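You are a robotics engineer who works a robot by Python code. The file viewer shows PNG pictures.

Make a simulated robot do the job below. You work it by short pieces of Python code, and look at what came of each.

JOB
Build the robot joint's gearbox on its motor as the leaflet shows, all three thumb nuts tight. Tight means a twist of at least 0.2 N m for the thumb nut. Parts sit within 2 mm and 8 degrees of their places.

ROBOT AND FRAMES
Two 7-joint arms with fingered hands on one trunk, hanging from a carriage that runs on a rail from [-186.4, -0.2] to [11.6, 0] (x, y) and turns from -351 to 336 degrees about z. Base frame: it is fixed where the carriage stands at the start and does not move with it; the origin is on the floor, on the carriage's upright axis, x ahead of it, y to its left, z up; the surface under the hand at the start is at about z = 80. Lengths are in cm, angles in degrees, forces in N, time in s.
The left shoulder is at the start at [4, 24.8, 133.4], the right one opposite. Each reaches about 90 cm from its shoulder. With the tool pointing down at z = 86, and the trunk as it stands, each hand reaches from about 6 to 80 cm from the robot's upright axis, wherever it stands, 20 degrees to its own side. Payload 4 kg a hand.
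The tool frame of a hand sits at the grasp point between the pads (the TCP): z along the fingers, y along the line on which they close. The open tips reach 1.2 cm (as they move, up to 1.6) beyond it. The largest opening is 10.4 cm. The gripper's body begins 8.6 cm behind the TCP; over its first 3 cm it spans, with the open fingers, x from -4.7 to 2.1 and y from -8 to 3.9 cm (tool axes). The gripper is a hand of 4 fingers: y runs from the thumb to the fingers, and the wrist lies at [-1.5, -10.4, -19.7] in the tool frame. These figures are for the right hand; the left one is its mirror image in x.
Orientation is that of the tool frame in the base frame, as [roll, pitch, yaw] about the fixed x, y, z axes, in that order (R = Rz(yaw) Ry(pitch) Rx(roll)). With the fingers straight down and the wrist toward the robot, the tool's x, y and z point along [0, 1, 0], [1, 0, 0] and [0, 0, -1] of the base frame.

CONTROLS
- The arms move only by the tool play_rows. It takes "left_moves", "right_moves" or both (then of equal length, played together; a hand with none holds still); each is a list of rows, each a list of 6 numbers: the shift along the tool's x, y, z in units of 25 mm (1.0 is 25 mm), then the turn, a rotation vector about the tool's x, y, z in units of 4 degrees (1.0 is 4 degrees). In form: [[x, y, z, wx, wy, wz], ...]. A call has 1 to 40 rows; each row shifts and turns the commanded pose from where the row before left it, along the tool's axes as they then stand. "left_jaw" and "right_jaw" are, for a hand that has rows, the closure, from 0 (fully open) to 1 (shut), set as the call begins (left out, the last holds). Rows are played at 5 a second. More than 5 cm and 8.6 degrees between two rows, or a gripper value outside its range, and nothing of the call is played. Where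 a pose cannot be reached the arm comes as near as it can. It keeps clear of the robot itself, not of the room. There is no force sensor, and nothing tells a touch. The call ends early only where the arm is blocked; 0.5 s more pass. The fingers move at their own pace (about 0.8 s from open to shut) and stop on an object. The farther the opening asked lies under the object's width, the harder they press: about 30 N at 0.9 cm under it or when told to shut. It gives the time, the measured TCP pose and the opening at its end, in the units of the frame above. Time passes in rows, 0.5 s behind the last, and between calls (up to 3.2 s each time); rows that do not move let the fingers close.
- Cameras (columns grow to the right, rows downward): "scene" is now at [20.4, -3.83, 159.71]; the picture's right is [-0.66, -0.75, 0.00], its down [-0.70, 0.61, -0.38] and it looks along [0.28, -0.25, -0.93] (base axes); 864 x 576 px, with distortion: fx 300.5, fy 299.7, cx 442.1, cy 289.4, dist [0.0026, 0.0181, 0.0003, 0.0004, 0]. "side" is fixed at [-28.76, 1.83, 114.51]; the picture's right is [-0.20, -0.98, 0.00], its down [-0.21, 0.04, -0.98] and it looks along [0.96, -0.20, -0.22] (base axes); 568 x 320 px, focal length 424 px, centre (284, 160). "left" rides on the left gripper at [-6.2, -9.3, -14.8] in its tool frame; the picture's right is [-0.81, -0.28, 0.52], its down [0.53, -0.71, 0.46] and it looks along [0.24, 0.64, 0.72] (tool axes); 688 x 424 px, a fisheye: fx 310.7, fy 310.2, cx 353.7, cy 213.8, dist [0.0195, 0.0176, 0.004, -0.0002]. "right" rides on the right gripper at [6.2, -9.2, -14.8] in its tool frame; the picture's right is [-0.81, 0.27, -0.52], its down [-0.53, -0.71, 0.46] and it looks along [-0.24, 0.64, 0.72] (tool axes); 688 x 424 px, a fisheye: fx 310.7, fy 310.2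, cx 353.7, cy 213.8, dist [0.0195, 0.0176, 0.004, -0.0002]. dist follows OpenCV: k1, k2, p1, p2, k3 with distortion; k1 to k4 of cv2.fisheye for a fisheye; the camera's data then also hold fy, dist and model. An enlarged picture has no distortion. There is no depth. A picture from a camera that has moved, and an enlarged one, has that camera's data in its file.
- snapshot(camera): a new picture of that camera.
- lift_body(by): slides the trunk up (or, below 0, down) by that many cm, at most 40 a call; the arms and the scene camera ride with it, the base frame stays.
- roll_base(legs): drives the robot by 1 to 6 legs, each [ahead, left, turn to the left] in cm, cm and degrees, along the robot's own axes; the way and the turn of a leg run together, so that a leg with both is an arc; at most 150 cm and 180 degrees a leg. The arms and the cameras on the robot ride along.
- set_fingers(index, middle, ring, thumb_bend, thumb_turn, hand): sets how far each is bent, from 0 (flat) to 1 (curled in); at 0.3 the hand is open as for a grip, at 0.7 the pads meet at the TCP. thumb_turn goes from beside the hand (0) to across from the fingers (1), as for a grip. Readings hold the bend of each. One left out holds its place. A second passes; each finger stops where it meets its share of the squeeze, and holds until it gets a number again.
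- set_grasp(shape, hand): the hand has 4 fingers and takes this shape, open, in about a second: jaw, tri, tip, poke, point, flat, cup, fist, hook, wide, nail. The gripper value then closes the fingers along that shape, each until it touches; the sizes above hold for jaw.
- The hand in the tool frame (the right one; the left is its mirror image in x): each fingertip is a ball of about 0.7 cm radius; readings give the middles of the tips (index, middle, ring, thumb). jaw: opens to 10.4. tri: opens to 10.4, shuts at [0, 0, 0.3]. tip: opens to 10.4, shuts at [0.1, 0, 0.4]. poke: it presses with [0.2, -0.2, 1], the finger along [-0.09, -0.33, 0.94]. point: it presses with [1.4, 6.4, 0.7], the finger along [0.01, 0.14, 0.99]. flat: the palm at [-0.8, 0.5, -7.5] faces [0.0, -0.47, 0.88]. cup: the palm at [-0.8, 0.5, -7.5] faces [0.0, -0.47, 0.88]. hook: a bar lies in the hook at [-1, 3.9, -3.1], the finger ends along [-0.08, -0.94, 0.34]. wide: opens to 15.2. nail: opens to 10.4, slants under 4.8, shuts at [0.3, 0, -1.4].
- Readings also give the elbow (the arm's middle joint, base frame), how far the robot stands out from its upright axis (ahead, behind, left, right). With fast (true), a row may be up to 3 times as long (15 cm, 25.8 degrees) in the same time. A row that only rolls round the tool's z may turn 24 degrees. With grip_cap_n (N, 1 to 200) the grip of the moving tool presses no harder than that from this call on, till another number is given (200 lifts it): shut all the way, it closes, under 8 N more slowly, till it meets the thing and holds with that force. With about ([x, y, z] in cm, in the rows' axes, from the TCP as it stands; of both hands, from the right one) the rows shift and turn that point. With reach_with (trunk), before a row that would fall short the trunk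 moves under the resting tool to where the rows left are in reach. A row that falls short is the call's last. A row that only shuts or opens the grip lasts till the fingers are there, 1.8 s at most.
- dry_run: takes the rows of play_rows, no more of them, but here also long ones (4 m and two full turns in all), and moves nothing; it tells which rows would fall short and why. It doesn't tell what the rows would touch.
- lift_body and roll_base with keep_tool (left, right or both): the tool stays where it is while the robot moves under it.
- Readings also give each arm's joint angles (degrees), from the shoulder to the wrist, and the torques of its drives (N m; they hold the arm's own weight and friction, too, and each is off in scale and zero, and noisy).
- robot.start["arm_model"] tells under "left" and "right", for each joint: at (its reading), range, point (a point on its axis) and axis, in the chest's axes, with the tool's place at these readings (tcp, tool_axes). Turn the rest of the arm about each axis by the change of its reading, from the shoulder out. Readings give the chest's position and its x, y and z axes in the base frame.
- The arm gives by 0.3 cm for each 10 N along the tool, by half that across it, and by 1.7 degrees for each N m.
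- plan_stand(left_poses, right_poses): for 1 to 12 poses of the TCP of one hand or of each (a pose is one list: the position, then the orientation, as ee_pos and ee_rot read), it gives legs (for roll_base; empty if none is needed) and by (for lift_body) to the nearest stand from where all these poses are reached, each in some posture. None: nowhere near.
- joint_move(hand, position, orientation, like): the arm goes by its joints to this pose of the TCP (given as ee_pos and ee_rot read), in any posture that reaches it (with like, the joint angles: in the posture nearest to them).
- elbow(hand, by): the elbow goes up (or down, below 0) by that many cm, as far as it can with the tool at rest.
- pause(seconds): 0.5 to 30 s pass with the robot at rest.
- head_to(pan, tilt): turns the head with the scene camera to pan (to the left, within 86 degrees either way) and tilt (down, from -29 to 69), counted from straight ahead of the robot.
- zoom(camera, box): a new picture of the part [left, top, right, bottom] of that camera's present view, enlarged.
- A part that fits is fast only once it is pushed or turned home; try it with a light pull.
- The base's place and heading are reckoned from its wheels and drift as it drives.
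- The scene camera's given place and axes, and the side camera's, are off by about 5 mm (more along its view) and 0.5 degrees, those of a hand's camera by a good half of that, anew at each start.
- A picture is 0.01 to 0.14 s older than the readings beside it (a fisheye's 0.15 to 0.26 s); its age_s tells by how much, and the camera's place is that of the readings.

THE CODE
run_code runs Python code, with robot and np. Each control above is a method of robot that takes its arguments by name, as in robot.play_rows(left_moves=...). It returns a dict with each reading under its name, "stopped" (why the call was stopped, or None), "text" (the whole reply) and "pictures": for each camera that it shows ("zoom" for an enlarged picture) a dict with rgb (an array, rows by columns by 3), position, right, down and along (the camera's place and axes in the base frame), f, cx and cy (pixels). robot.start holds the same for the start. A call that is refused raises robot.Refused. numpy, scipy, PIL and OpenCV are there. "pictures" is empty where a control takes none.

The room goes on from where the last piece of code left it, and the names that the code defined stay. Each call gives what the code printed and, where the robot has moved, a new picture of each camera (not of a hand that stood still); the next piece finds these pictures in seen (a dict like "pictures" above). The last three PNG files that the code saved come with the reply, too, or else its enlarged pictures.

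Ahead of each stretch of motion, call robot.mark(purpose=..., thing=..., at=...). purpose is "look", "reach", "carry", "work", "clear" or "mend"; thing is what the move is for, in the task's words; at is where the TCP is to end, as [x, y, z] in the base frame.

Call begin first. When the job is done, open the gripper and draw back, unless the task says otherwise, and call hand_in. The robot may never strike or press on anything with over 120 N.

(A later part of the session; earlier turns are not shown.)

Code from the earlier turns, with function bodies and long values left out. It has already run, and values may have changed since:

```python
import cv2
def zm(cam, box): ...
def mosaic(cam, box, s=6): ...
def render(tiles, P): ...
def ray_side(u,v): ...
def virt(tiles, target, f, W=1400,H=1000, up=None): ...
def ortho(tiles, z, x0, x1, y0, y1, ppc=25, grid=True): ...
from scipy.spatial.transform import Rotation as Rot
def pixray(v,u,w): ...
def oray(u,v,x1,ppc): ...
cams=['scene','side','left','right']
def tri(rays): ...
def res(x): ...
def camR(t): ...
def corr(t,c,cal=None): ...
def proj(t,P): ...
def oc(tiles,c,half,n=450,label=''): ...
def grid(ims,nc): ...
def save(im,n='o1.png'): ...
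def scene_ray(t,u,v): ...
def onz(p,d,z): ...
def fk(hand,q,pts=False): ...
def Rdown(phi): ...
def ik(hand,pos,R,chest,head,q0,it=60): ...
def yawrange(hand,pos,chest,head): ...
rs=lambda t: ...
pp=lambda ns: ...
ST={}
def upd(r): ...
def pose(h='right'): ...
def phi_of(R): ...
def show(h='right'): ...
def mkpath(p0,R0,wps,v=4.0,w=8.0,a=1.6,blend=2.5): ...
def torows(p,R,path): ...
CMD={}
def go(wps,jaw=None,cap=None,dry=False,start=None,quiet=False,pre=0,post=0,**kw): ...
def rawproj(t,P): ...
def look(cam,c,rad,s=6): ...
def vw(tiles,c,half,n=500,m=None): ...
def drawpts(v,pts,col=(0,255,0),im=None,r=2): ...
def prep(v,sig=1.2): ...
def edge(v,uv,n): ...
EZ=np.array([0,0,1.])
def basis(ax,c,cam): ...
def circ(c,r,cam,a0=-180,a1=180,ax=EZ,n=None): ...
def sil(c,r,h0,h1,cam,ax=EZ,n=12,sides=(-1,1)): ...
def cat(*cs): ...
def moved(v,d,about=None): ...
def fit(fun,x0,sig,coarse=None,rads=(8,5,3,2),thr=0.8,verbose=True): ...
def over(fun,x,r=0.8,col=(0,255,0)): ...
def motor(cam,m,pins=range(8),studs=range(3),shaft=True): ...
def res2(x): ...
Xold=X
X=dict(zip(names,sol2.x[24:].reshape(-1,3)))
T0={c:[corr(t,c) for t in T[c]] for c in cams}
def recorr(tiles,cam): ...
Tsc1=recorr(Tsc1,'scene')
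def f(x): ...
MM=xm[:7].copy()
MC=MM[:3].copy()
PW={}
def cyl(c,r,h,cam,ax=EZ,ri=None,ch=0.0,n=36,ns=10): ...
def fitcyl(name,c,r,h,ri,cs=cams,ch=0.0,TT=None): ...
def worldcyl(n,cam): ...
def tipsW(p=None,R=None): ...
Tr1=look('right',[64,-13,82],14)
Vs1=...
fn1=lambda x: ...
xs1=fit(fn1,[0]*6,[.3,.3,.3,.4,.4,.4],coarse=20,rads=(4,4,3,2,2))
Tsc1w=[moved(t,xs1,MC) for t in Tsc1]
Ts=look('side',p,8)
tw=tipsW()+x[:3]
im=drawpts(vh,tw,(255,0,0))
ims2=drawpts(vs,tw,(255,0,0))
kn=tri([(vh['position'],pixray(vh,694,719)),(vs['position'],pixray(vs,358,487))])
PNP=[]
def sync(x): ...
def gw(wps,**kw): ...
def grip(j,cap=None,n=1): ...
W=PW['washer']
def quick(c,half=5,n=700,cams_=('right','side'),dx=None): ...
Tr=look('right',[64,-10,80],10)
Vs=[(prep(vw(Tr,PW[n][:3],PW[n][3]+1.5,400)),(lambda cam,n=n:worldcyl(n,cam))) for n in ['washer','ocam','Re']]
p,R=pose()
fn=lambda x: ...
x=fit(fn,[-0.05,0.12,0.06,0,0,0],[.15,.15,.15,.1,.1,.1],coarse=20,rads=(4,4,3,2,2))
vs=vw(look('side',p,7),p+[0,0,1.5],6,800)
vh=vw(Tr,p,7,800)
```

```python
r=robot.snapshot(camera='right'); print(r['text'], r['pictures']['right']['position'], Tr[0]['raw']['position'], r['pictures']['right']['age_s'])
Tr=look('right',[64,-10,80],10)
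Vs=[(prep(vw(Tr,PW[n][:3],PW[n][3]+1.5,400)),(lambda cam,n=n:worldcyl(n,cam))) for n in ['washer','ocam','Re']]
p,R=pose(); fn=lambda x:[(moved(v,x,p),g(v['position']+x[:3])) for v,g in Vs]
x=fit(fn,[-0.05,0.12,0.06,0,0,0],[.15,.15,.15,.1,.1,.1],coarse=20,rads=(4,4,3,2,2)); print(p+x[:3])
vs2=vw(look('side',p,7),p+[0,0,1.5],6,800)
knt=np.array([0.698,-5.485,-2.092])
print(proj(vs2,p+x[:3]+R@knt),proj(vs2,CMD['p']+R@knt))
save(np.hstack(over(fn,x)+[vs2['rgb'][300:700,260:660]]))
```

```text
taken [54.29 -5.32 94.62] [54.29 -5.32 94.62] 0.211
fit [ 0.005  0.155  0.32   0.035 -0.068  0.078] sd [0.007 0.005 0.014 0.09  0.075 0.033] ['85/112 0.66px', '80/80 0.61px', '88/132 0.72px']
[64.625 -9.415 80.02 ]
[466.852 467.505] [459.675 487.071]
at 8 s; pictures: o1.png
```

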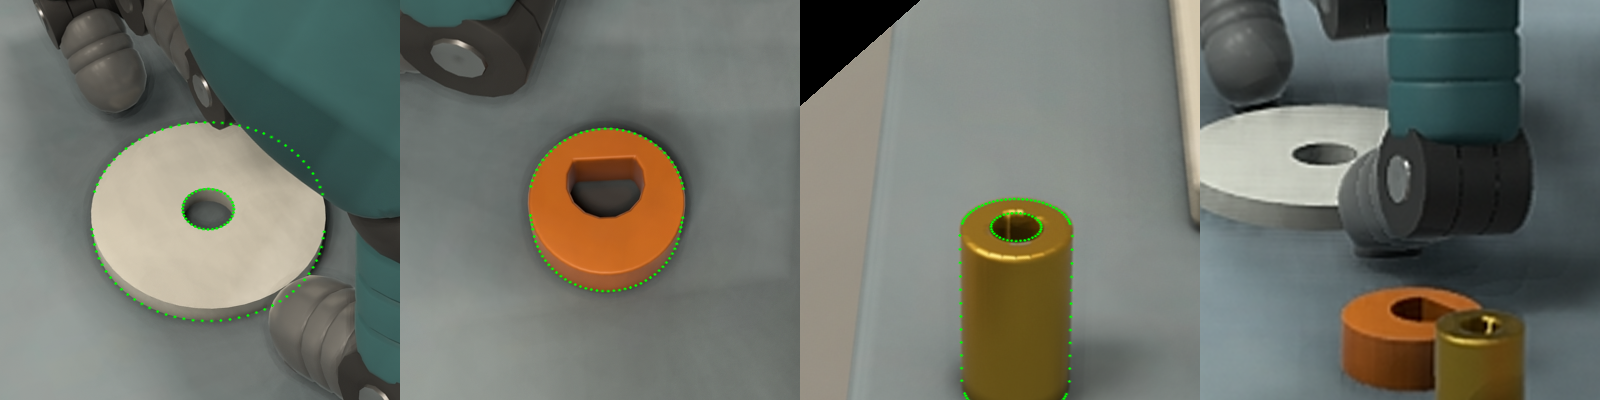

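```python
r=grip(1.0,cap=5,n=1)
print(r['text'][:200])
def pics(c,half=5,n=700,name='o1.png',cs=('right','side')):
    out=[]
    for cam in cs: out.append(vw(look(cam,c,half*1.25),c,half,n))
    save(np.hstack([o['rgb'] for o in out]),name); return out
vv=pics([64.5,-9.3,80.8],4.5,700)
```

```text
t 9.2 pos [64.55, -9.61, 79.67] rot [-179.9, 0.0, 101.7] w 3.91 nail tips [[0.21, 2.59, -1.42], [-0.89, -0.39, -4.69], [-2.5, -0.72, -5.53], [0.2, -2.78, -1.37]]
  q [-22.5, 51.4, -16.8, 111.8, 1.3, -52.8, 70.0] elbow [38.38, -41.13, 113.01] chest [11.32, -0.12, 133.45] out [53.3, 9.4, 30.9, 57.9]
clock: 9.2
left_ee_pos: [45.88, 30.19, 112.72]
left_ee_rot: [179.9, -0.1, 124.9]
left_gripper_width: 10.37
left_shape: jaw
left_bend: [0.3, 0.3, 0.3, 0.3, 0.97]
left_fingertips: [[-0.5, 5.77, 0.32], [
at 9 s; pictures: scene, right, side, o1.png
```

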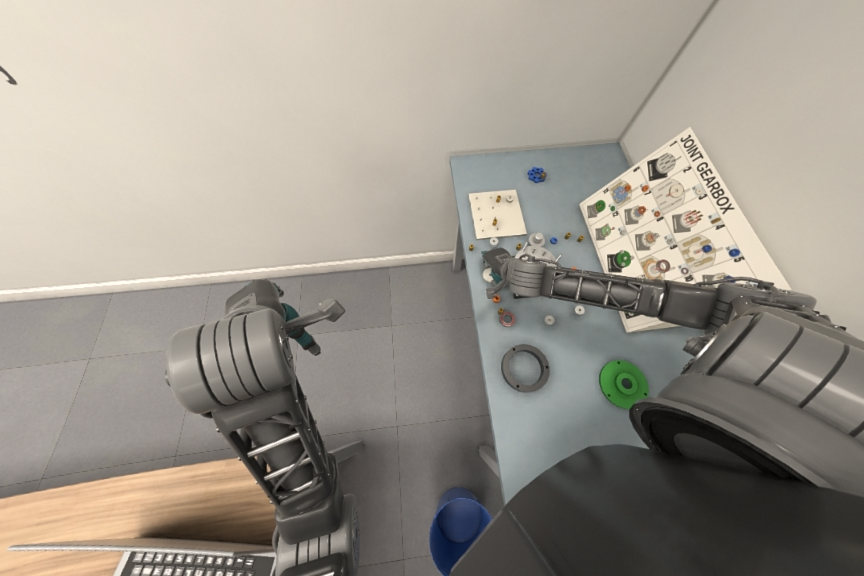

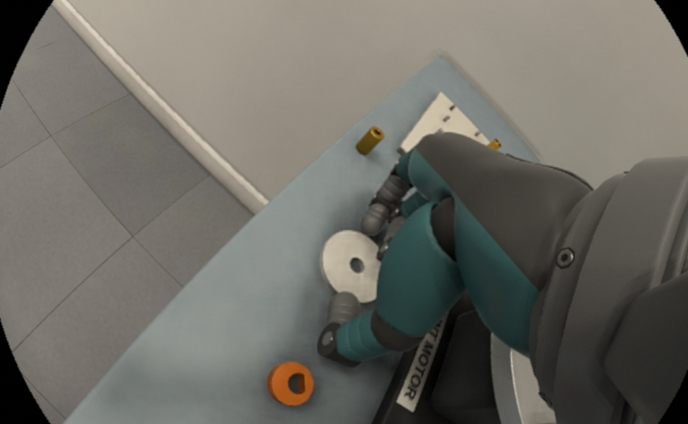

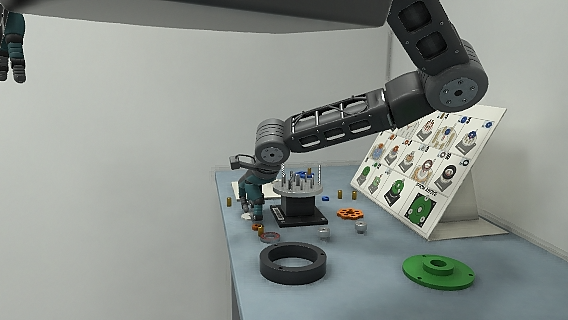

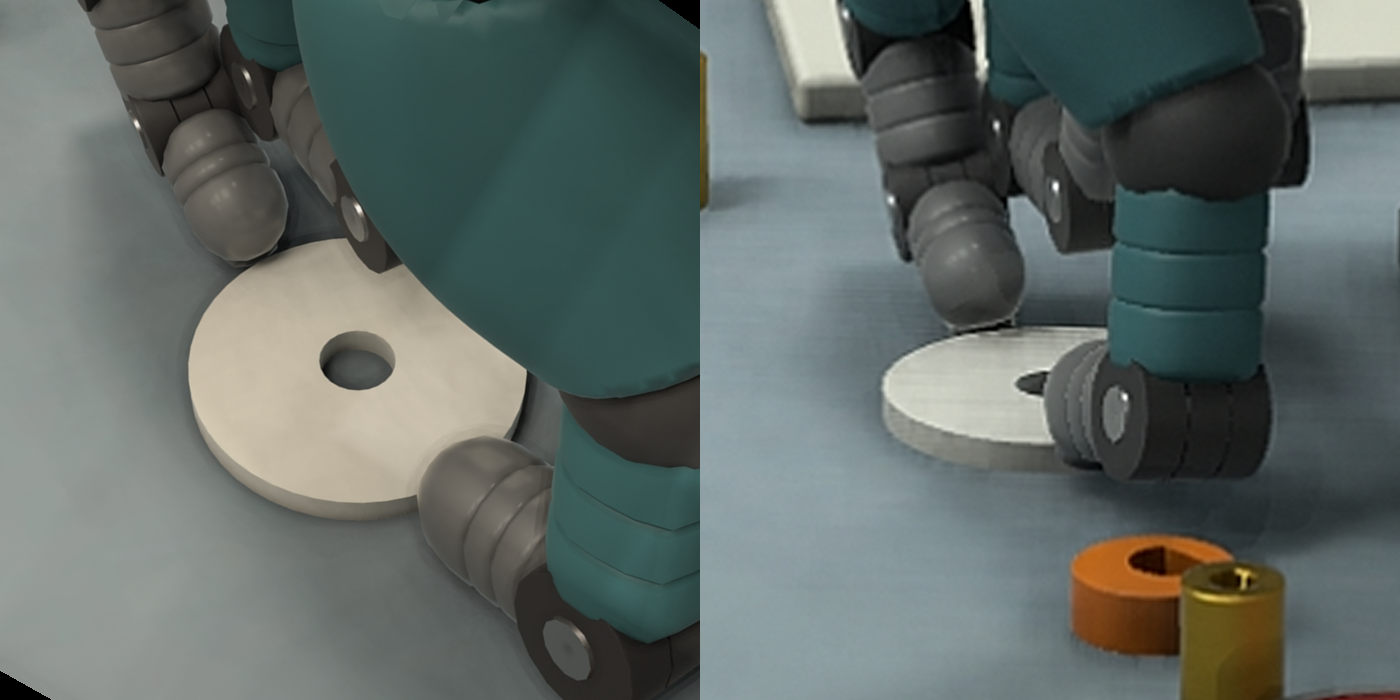

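```python
Tr=look('right',[64,-10,80],10)
Vs=[(prep(vw(Tr,PW[n][:3],PW[n][3]+1.5,400)),(lambda cam,n=n:worldcyl(n,cam))) for n in ['ocam','Re']]+[(prep(vw(Tr,MC,7,900)),lambda cam:motor(cam,MM))]
p,R=pose(); fn=lambda x:[(moved(v,x,p),g(v['position']+x[:3])) for v,g in Vs]
x=fit(fn,[-0.05,0.2,0.1,0,0,0],[.15,.15,.15,.1,.1,.1],coarse=12,rads=(4,4,3,2,2)); sync(x)
vwash=moved(prep(vw(Tr,PW['washer'][:3],3,600)),x,p)
fw=lambda y:[(vwash,cyl(y[:3],2.206,0.395,vwash['position'],ri=0.485,ns=0))]
y=fit(fw,PW['washer'][:3],[.3,.3,.01],coarse=25,rads=(4,3,2,2)); print('washer in tool',CMD['R'].T@(y-CMD['p']))
robot.mark(purpose='carry',thing='washer',at=[62.95,-20.14,89.0])
p=CMD['p']
r=gw([(p+[0,0,2.4],None,0.8)])
vv=pics(CMD['p']+[0,0,0.8],4.5,700)
```

```text
fit [ 0.004  0.11  -0.109  0.034 -0.078  0.016] sd [0.006 0.005 0.007 0.088 0.051 0.028] ['80/80 0.64px', '118/132 0.65px', '17/416 0.46px']
sync: world TCP [64.554 -9.5   79.561] phi 11.72 tilt [0.013 0.02 ] minus planned [ 0.012 -0.198 -0.199]
fit [64.553 -9.31  80.384] sd [0.008 0.005 0.01 ] ['77/108 0.68px']
washer in tool [ 0.187  0.038 -0.822]
4 rows; target [64.554 -9.5   81.961] err [ 0.016 -0.2    0.119] roterr [-0.034  0.078 -0.016]
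t 10.5 pos [64.57, -9.7, 82.08] rot [-179.9, 0.0, 101.7] w 3.62 nail tips [[0.21, 2.59, -1.42], [-0.89, -0.28, -5.67], [-2.42, -0.59, -6.29], [0.07, -2.83, -1.38]]
  q [-24.3, 54.0, -14.3, 115.9, 3.6, -55.1, 70.1] elbow [39.32, -42.39, 114.48] chest [11.32, -0.12, 133.45] out [53.3, 9.4, 30.9, 58.9]
at 11 s; pictures: scene, right, side, o1.png
```

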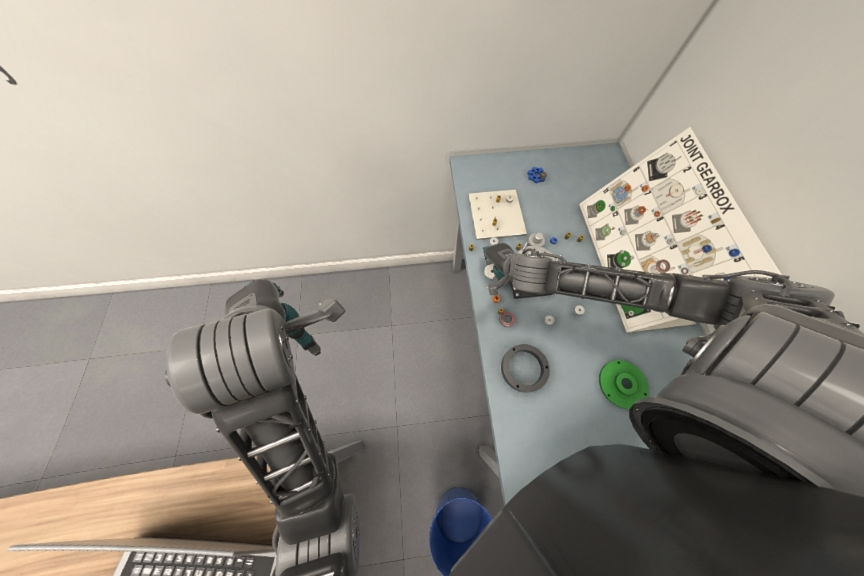

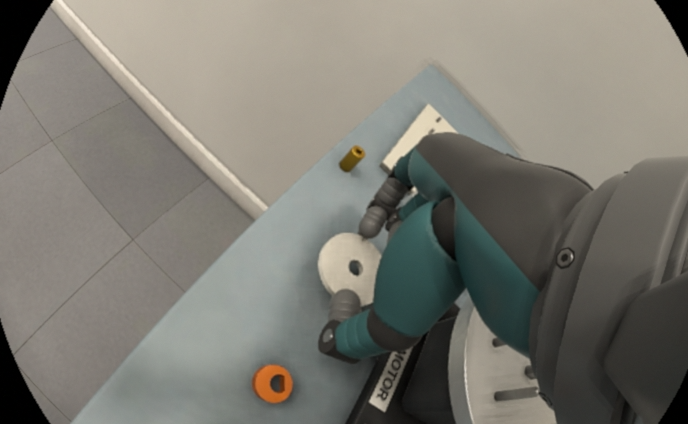

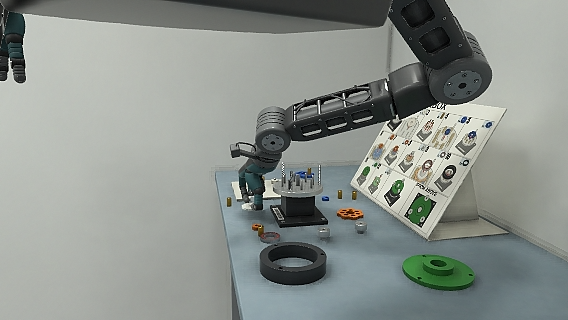

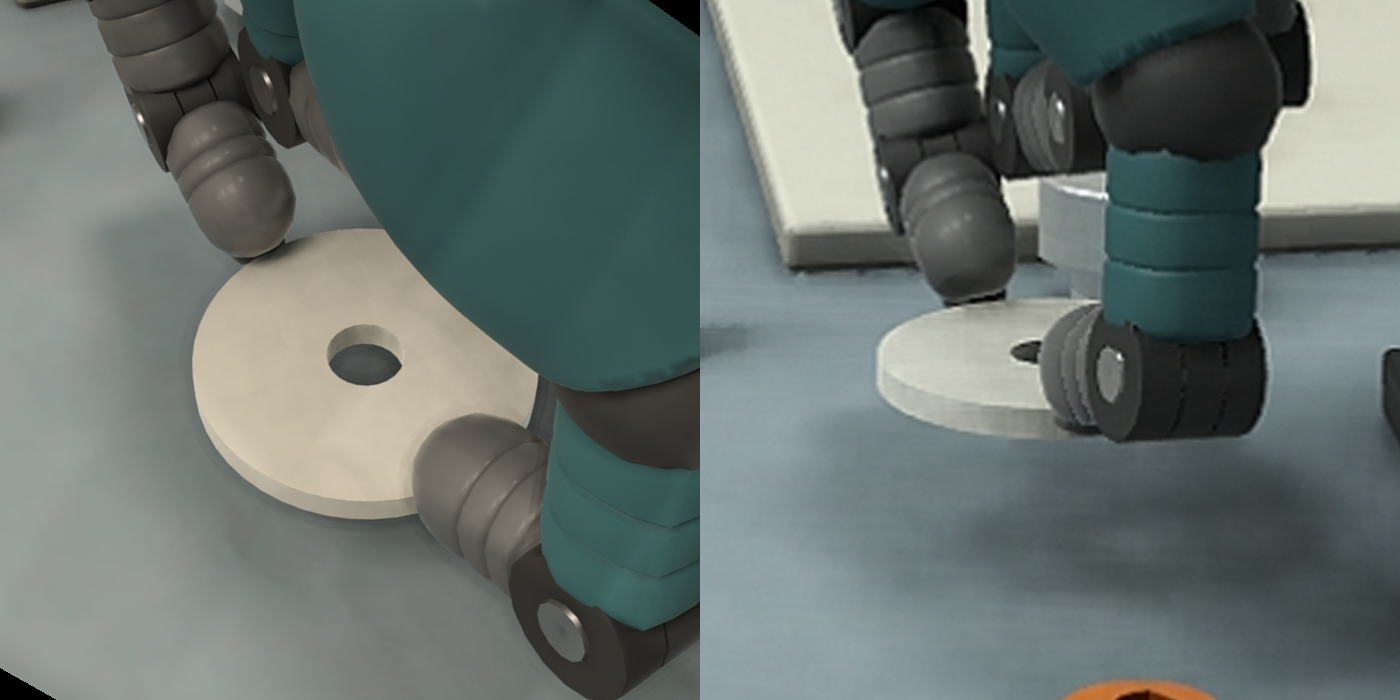

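```python
p=CMD['p']; wt=np.array([0.187,0.038,-0.822])
tgt=np.array([MC[0],MC[1],90.7+0.395])-Rdown(0)@wt
r=gw([([p[0]-0.3,p[1],94.0],6,3.0),([tgt[0],tgt[1],94.0],0,3.0),(tgt,0,1.2)],post=2,a=1.2)
def axis_of(t): 
    return Rot.from_rotvec(np.radians([t[0],t[1],0])).apply(EZ)
def measure(model,y0,sy,c,half,world=None,cs=('side',),n=800,name='o1.png',coarse=14,showhalf=None,extra=()):
    """joint fit: hand camera pose (6) from the fixed parts, and the held part y"""
    world=world or (lambda cam:motor(cam,MM)); p,R=pose()
    Tr=look('right',MC+[0,0,1],9); 
    Vw=[(prep(vw(Tr,MC+[0,0,1],8,1100)),world)]
    for nme in extra:
        Vw.append((prep(vw(look('right',PW[nme][:3],3),PW[nme][:3],PW[nme][3]+1.5,400)),(lambda cam,n=nme:worldcyl(n,cam))))
    x0=np.r_[(CMD['p']-p)*0.5+OFF*0.5,0,0,0]
    f1=lambda x:[(moved(v,x,p),g(v['position']+x[:3])) for v,g in Vw]
    x=fit(f1,x0,[.15,.15,.15,.1,.1,.1],coarse=20,rads=(4,4,3,2,2))
    pw=p+x[:3]; d=pw-CMD['p']; sync(x)
    y0=np.array(y0,float); y0[:3]+=d; c=np.array(c)+d
    Th=[moved(t,x,p) for t in look('right',c,half*1.3)]
    Vp=[prep(vw(Th,c,half,n))]+[prep(vw(look(k,c,half*1.3),c,half,n),2.0) for k in cs]
    f2=lambda y:[(v,model(y,v['position'])) for v in Vp]
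    y=fit(f2,y0,sy,coarse=coarse,rads=(6,5,4,3,2))
    ims=over(f2,y)
    for v,im in zip(Vp,ims): drawpts(v,world(v['position'])[0],(255,0,0),im,0.8)
    save(np.hstack(ims),name); LAST.update(Vp=Vp,x=x,f1=f1,Th=Th)
    return y
LAST={}; OFF=np.array([0,0.17,0.0])
mw=lambda y,cam:cyl(y[:3],2.206,0.395,cam,ax=axis_of(y[3:5]),ri=0.485,ns=0,n=50)
c0=CMD['p']+CMD['R']@wt
y=measure(mw,list(c0)+[0,0],[.15,.15,.15,3,3],c0-[0,0,0.8],3.5,coarse=20)
print('offset of the hole from the shaft',y[:3]-MC)
```

```text
15 rows; target [ 62.914 -20.324  90.273] err [ 0.066 -0.076 -0.043] roterr [-0.2    0.3    0.099]
t 13.6 pos [62.98, -20.4, 90.23] rot [-179.7, 0.2, 90.1] w 3.58 nail tips [[0.21, 2.59, -1.42], [-0.85, -0.36, -5.71], [-2.49, -0.55, -6.4], [0.07, -2.83, -1.38]]
  q [-52.3, 42.2, 22.3, 131.1, 12.2, -59.9, 58.7] elbow [28.09, -45.83, 117.21] chest [11.37, -0.05, 133.54] out [53.3, 19.9, 30.9, 55.2]
fit [-0.114  0.116  0.062 -0.025 -0.048 -0.044] sd [0.007 0.004 0.018 0.076 0.084 0.044] ['227/416 0.48px']
sync: world TCP [ 62.866 -20.284  90.292] phi 0.06 tilt [-0.225  0.252] minus planned [-0.047  0.04   0.019]
fit [ 62.772 -20.171  90.976   0.315   0.115] sd [0.005 0.003 0.004 0.17  0.101] ['99/150 0.75px', '76/150 0.68px']
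offset of the hole from the shaft [-0.18  -0.035  3.48 ]
at 14 s; pictures: scene, right, side, o1.png
```

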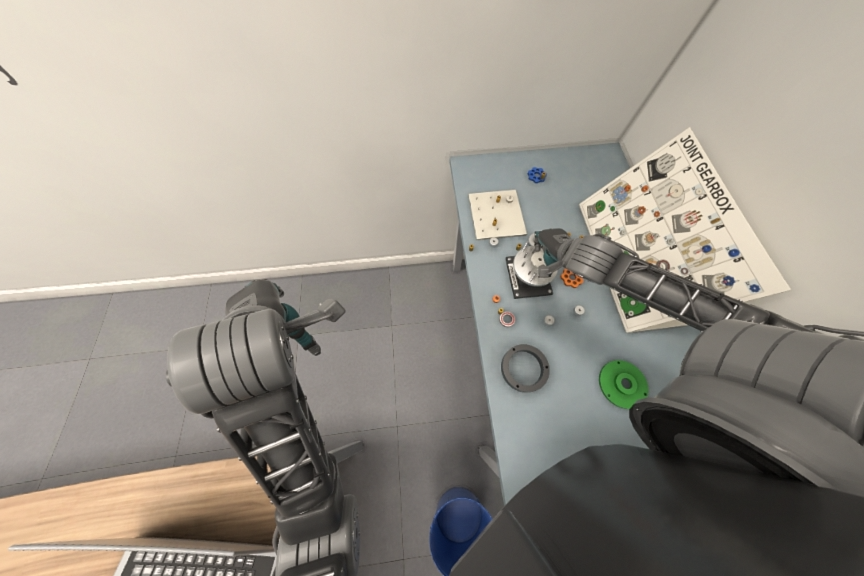

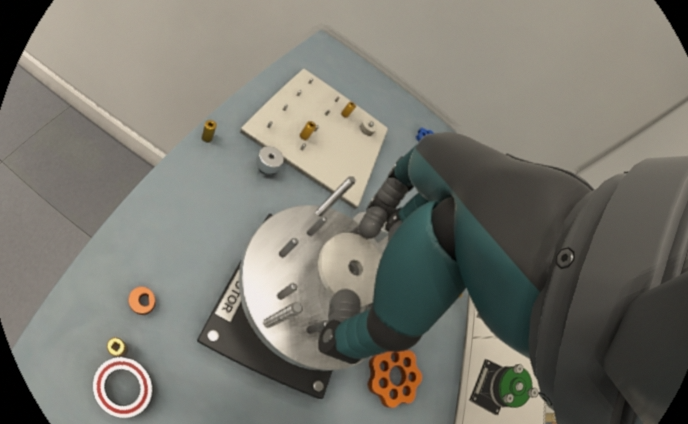

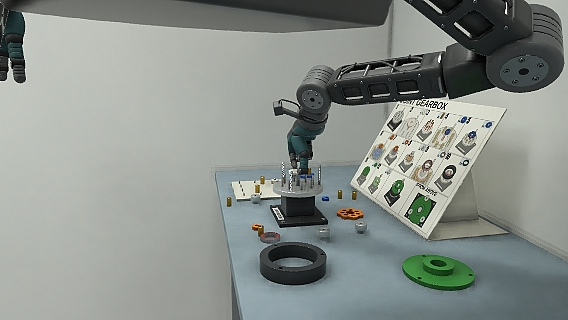

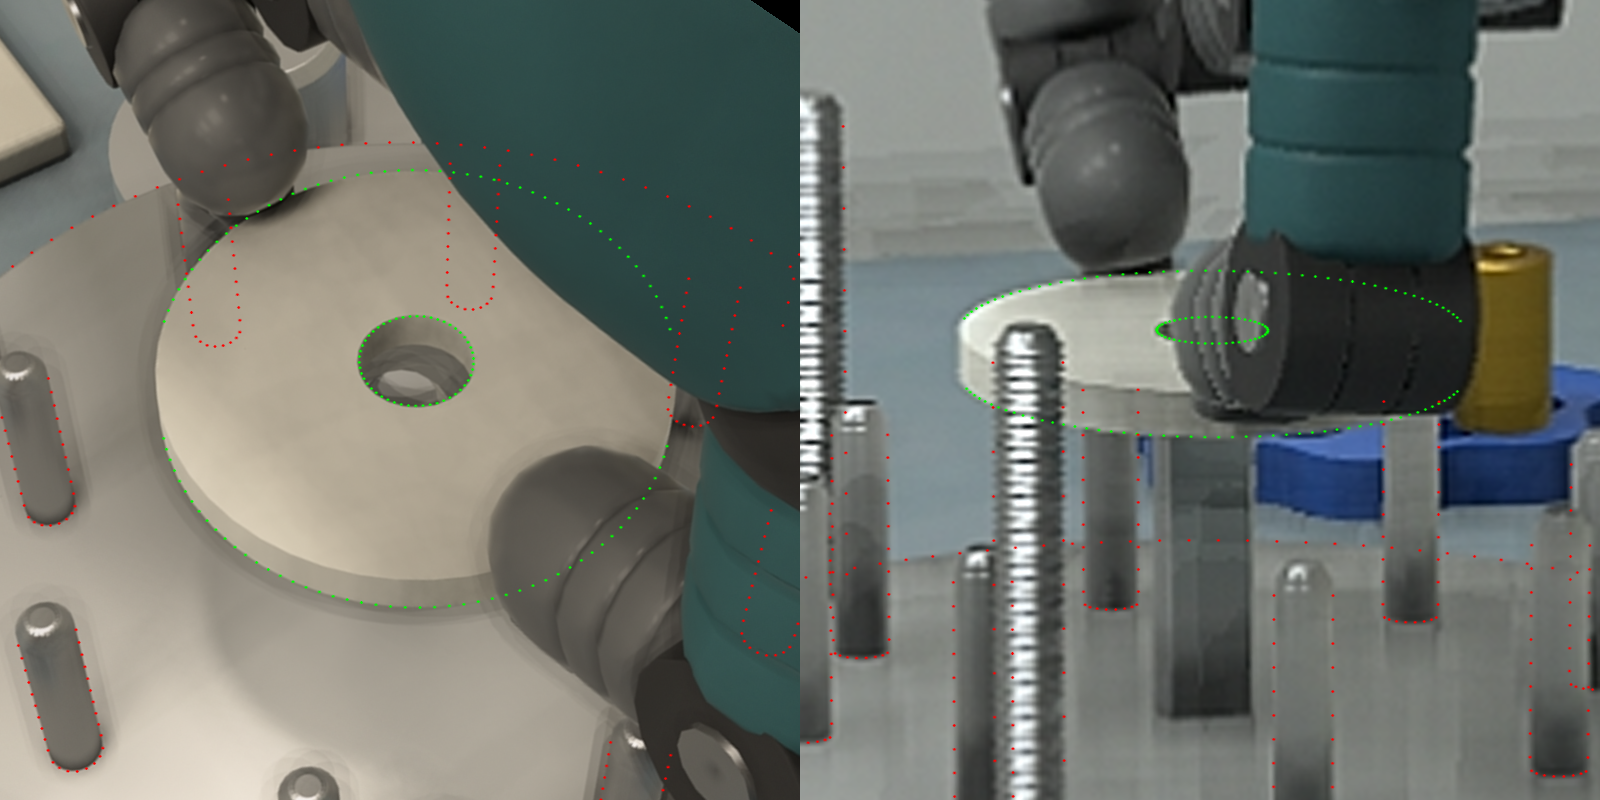

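```python
p=CMD['p'].copy(); d=np.r_[MC[:2]-y[:2],0]; wt=CMD['R'].T@(y[:3]-p); print(wt)
r=gw([(p+d+[0,0,-0.1],None,0.3,0.05),(p+d+[0,0,-0.75],None,0.3)],post=2)
c0=CMD['p']+CMD['R']@wt
y=measure(mw,list(c0)+[0,0],[.15,.15,.15,3,3],c0-[0,0,0.8],3.5,coarse=20)
print('offset of the hole from the shaft',y[:3]-MC, CMD['R'].T@(y[:3]-CMD['p']))
```

```text
[ 0.11  -0.098 -0.684]
5 rows; target [ 63.046 -20.249  89.542] err [ 0.214 -0.191  0.008] roterr [0.025 0.048 0.044]
t 14.7 pos [63.26, -20.44, 89.55] rot [-179.7, 0.2, 90.1] w 3.58 nail tips [[0.21, 2.59, -1.42], [-0.85, -0.36, -5.71], [-2.49, -0.55, -6.4], [0.07, -2.83, -1.38]]
  q [-51.4, 42.2, 21.3, 129.9, 11.7, -59.3, 58.8] elbow [28.04, -46.22, 116.72] chest [11.37, -0.05, 133.54] out [53.3, 19.7, 30.9, 55.1]
fit [-0.116  0.099 -0.062 -0.038 -0.023 -0.013] sd [0.007 0.004 0.019 0.077 0.084 0.046] ['220/416 0.47px']
sync: world TCP [ 63.144 -20.341  89.488] phi 0.09 tilt [-0.238  0.276] minus planned [ 0.097 -0.092 -0.054]
fit [ 63.019 -20.197  90.311   1.002   0.083] sd [0.006 0.004 0.005 0.226 0.109] ['103/150 0.78px', '42/150 0.86px']
offset of the hole from the shaft [ 0.067 -0.061  2.814] [ 0.14  -0.129 -0.823]
at 15 s; pictures: scene, right, side, o1.png
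```

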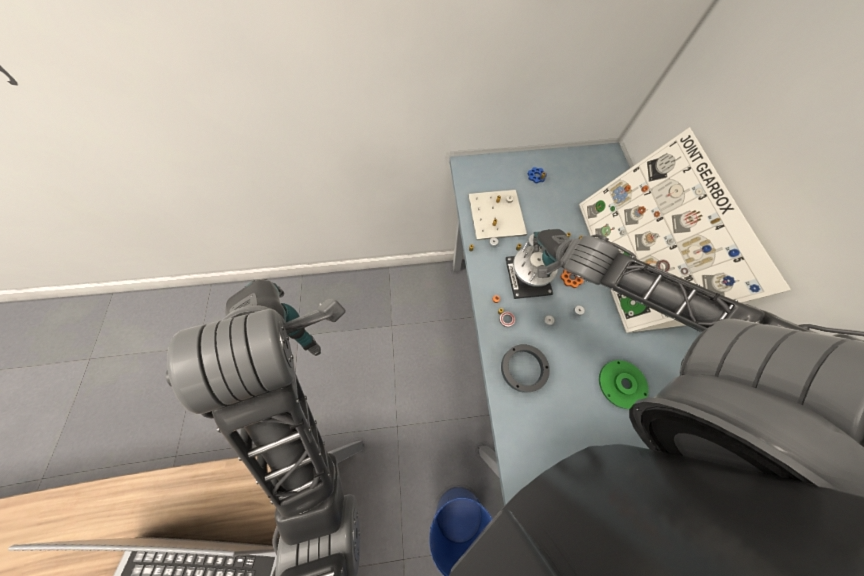

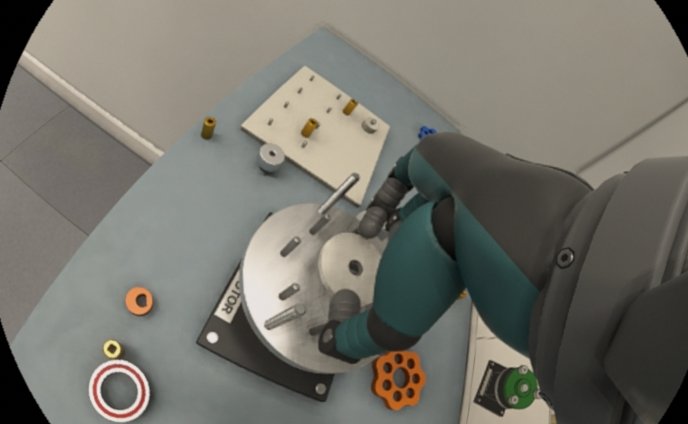

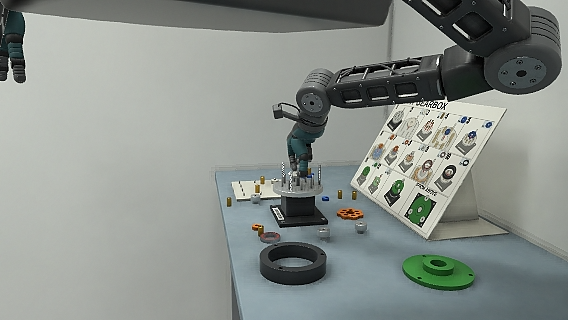

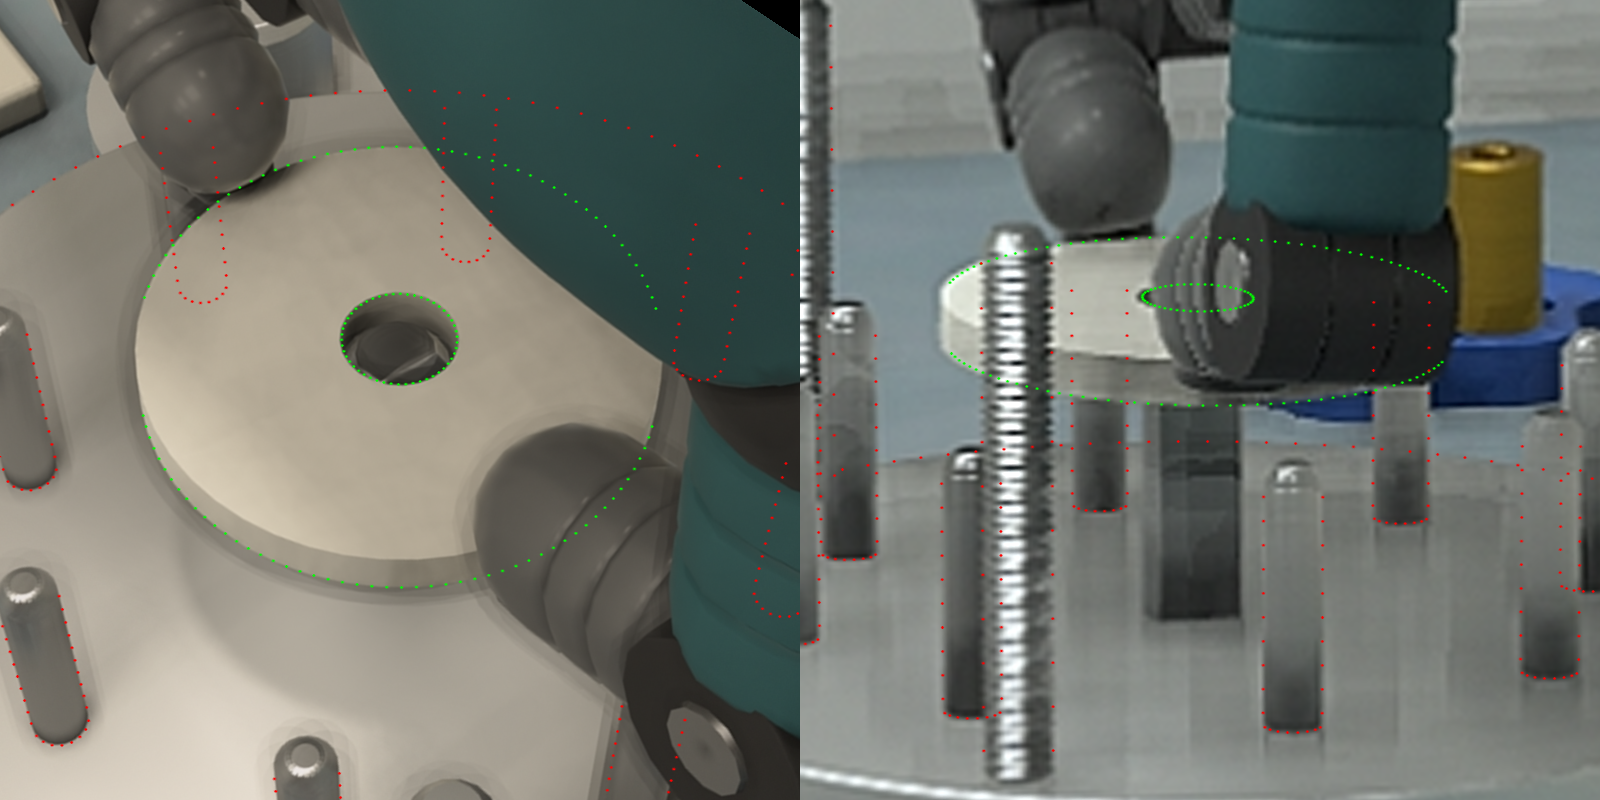

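```python
p=CMD['p'].copy()
r=gw([(p+[-0.04,0.04,-0.16],None,0.3)],quiet=True)
robot.mark(purpose='clear',thing='washer',at=[63.0,-20.2,94.0])
r=grip(1-4.65/10.4,cap=5)
r=gw([(p+[0,0,4.5],None,2.5)],post=1)
vv=pics(MC+[0,0,1],5,700,cs=('right','side'))
```

```text
t 16.7 pos [63.2, -20.38, 89.48] rot [-179.7, 0.2, 90.1] w 4.58 nail tips [[0.15, 3.09, -1.19], [-0.92, -0.37, -4.82], [-2.5, -0.74, -5.61], [0.09, -3.1, -1.51]]
  q [-51.2, 42.1, 20.9, 129.6, 11.4, -59.0, 58.9] elbow [28.2, -45.87, 116.54] chest [11.37, -0.05, 133.54] out [53.3, 19.7, 30.9, 55.0]
5 rows; target [ 63.144 -20.341  93.988] err [0.096 0.151 0.152] roterr [ 0.138 -0.076  0.113]
t 18.0 pos [63.24, -20.19, 94.14] rot [-179.8, 0.1, 90.2] w 4.58 nail tips [[0.15, 3.09, -1.19], [-0.87, -0.47, -4.73], [-2.5, -0.75, -5.59], [0.09, -3.1, -1.51]]
  q [-51.8, 40.1, 28.1, 135.8, 17.3, -65.4, 53.6] elbow [27.52, -45.91, 116.4] chest [11.17, -0.06, 133.45] out [53.3, 20.0, 30.9, 54.4]
at 18 s; pictures: scene, right, side, o1.png
```

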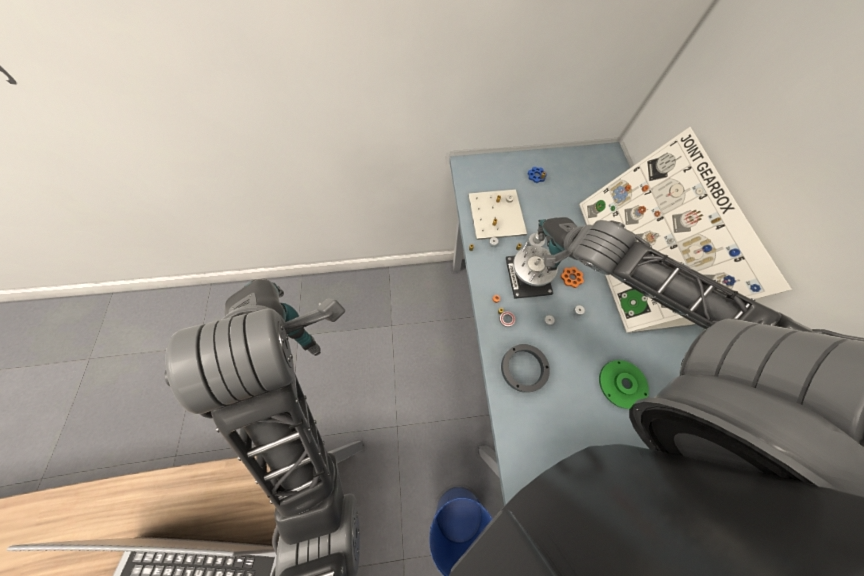

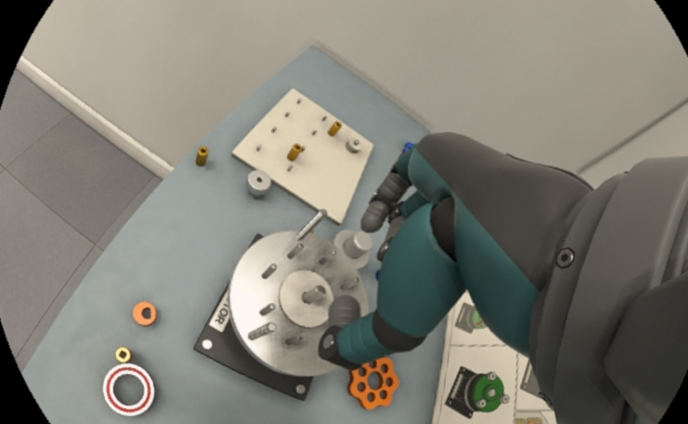

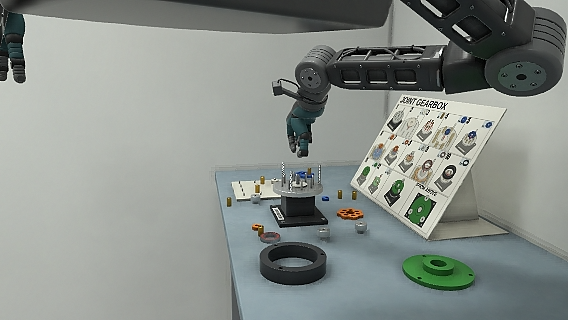

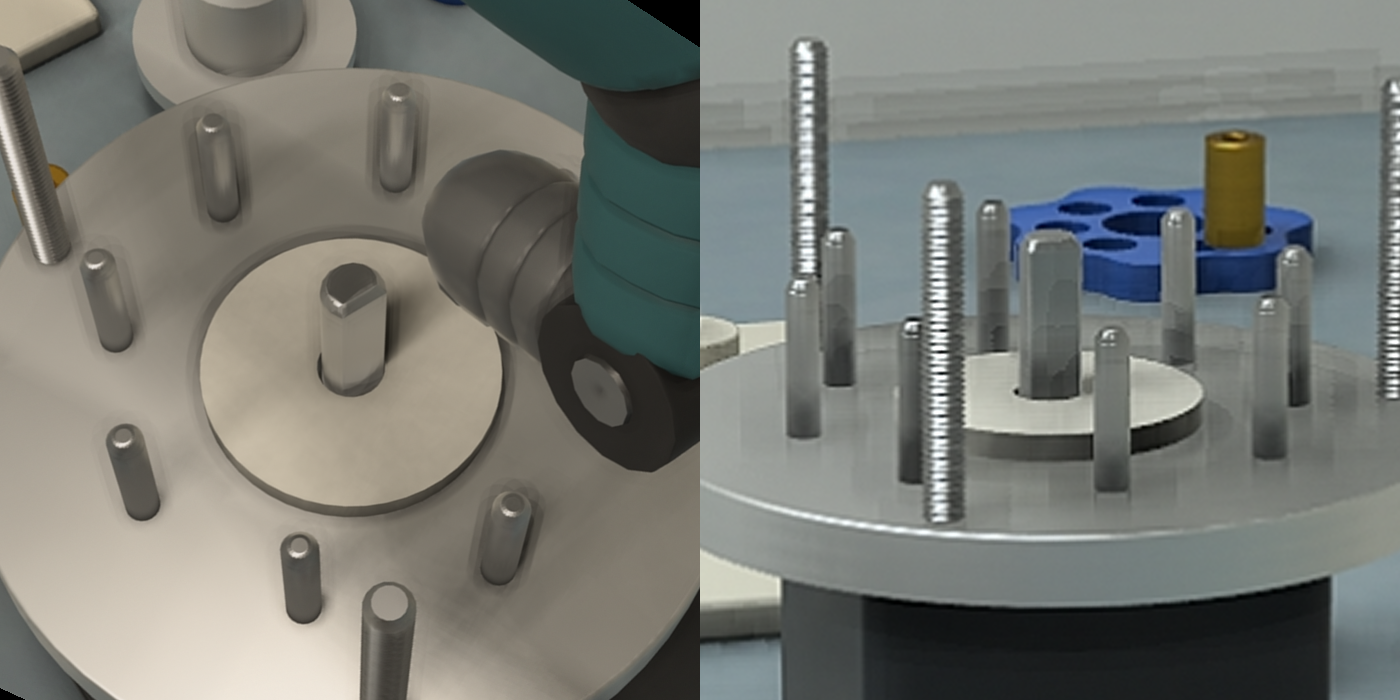

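```python
HANDPOLY=np.array([(355,215),(395,145),(435,120),(688,140),(688,424),(535,424),(520,355),(465,305),(400,365),(315,385),(305,330),(325,295),(365,285),(370,250)],np.float32)
ONTABLE=['Re','Ra','Rb','Rbn','Rbe','Rbf','Rd','Rh','bcam','ocam','bearing','N1','N2','N3','ring']
ROLL=[]   # indices of pins that carry a roller
def pinxy(i): 
    a=np.radians(MM[3]+45*i); return np.array([MM[0]+3.6*np.cos(a),MM[1]+3.6*np.sin(a)])
def studxy(i):
    a=np.radians(MM[3]+30+120*i); return np.array([MM[0]+5.15*np.cos(a),MM[1]+5.15*np.sin(a)])
def WORLD(cam): return motor(cam,MM,pins=[i for i in range(8) if i not in ROLL])
def hidden(cam,P):
    for z in (87.5,86.5,84,82):
        if P[2]<z<cam[2]:
            q=onz(cam,P-cam,z)
            if np.linalg.norm(q[:2]-MC[:2])<(6.3 if z>86 else 4.5): return True
    return False
def locate(skip=(),usemotor=True,rng=0.35,name=None,dosync=True,maxd=42,more=()):
    p,R=pose(); t=corr(robot.snapshot(camera='right')['pictures']['right'],'right'); cam=t['position']; Vw=[];used=[]
    inv=lambda P,m=12:(lambda uv:m+40<uv[0]<688-m and m<uv[1]<424-m and cv2.pointPolygonTest(HANDPOLY,(float(uv[0]),float(uv[1])),True)<-m*0.5 and (P-cam)@t['along']>0)(rawproj(t,P)[0])
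    if usemotor and any(inv(MC+[5*np.cos(a),5*np.sin(a),0]) for a in np.arange(0,6.2,0.5)):
        D=np.linalg.norm(MC-cam); Vw.append((prep(vw(look('right',MC+[0,0,1],8),MC+[0,0,1],7.5,int(np.clip(20000/D,500,1100)))),WORLD)); used.append('motor')
    for nme in ONTABLE:
        P=PW[nme][:3]; D=np.linalg.norm(P-cam)
        if nme in skip or not inv(P) or hidden(cam,P-[0,0,0.6]) or D>maxd: continue
        hf=max(PW[nme][3],1)+1.2; Vw.append((prep(vw(look('right',P,hf),P-[0,0,PW[nme][4]/2],hf,int(np.clip(hf*2*1500/D,150,700)))),(lambda cam,n=nme:worldcyl(n,cam)))); used.append(nme)
    for (c,hf,g) in more:
        D=np.linalg.norm(c-cam); Vw.append((prep(vw(look('right',c,hf),c,hf,int(np.clip(hf*2*1500/D,150,900)))),g)); used.append('more')
    x0=OFF.copy(); g=np.arange(-rng,rng+1e-6,0.05); G=np.stack(np.meshgrid(g,g,g),-1).reshape(-1,3)+x0; S=np.zeros(len(G))
    for v,gf in Vw:
        P,Tt=gf(cam); P=P[::2];Tt=Tt[::2]; uv=proj(v,P); tt=proj(v,P+0.01*Tt)-uv; tt/=np.linalg.norm(tt,axis=1)[:,None]; n=np.stack([-tt[:,1],tt[:,0]],1)
        UV=proj(v,P[None]-G[:,None]); S+=np.minimum(edge(v,UV,np.broadcast_to(n,UV.shape)),5).sum(1)
    x1=G[S.argmax()]
    f1=lambda x:[(moved(v,x,p),gf(v['position']+x[:3])) for v,gf in Vw]
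    print(used,end=' '); x=fit(f1,np.r_[x1,0,0,0],[.15,.15,.15,.08,.08,.08],rads=(6,4,3,2,2))
    LAST.update(x=x,f1=f1,p=p)
    if name: save(np.hstack([cv2.resize(i,(500,500),interpolation=cv2.INTER_AREA) if i.shape[0]>500 else cv2.resize(i,(500,500)) for i in over(f1,x,1.0)][:4]),name)
    if dosync: sync(x)
    return x
def hview(c,half,n=800,sig=1.2):
    return prep(vw([moved(t,LAST['x'],LAST['p']) for t in look('right',np.array(c)-LAST['x'][:3],half*1.3)],c,half,n),sig)
def sview(c,half,n=800,cam='side',sig=2.0): return prep(vw(look(cam,c,half*1.3),c,half,n),sig)
x=locate()
Th=[moved(t,x,LAST['p']) for t in look('right',MC+[0,0,2],6)]
vh=vw(Th,MC+[0,0,2],6,1500); vs=sview(MC+[0,0,2],6,1500)
ims=[oc(Th,[MC[0],MC[1],90.15],0.75,450,'shaft 90.15'),oc(Th,[*pinxy(3),89.8],0.75,450,'p3 89.8'),oc(Th,[*studxy(1),92.2],0.75,450,'sC 92.2')]
v2=sview([MC[0],MC[1],90.15],0.75,450); v3=sview([*pinxy(4),89.8],0.75,450); v4=sview([*studxy(1),92.2],0.75,450)
ims+=[drawpts(v2,circ([MC[0],MC[1],90.15],0.33,v2['position'])[0],r=1),drawpts(v3,circ([*pinxy(4),89.8],0.12,v2['position'])[0],r=1),drawpts(v4,circ([*studxy(1),92.2],0.2,v2['position'])[0],r=1)]
save(grid(ims,3))
robot.mark(purpose='reach',thing='roller',at=[73.42,-4.97,81.8])
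r=upd(robot.set_grasp(shape='tri',hand='right')); show()
```

```text
['motor', 'Re', 'Rbn', 'Rbe', 'ocam', 'bearing', 'N1'] fit [ 0.003  0.046 -0.079 -0.068 -0.011 -0.04 ] sd [0.006 0.006 0.01  0.031 0.026 0.013] ['282/416 0.55px', '132/132 0.49px', '131/132 0.46px', '82/132 0.72px', '54/80 0.63px', '95/116 0.48px', '113/122 0.64px']
sync: world TCP [ 63.243 -20.144  94.061] phi 0.16 tilt [-0.168  0.189] minus planned [0.099 0.197 0.073]
t 18.9 pos [63.26, -20.2, 94.1] rot [-179.8, 0.2, 90.2] w 9.7 tri tips [[0.74, 5.61, 0.34], [-0.89, 5.51, 0.55], [-2.5, -0.75, -5.59], [0.14, -5.73, 0.15]]
  q [-51.8, 40.1, 28.0, 135.8, 17.2, -65.3, 53.7] elbow [27.52, -45.91, 116.4] chest [11.18, -0.07, 133.46] out [53.3, 20.0, 30.9, 54.5]
at 19 s; pictures: scene, right, side, o1.png
```

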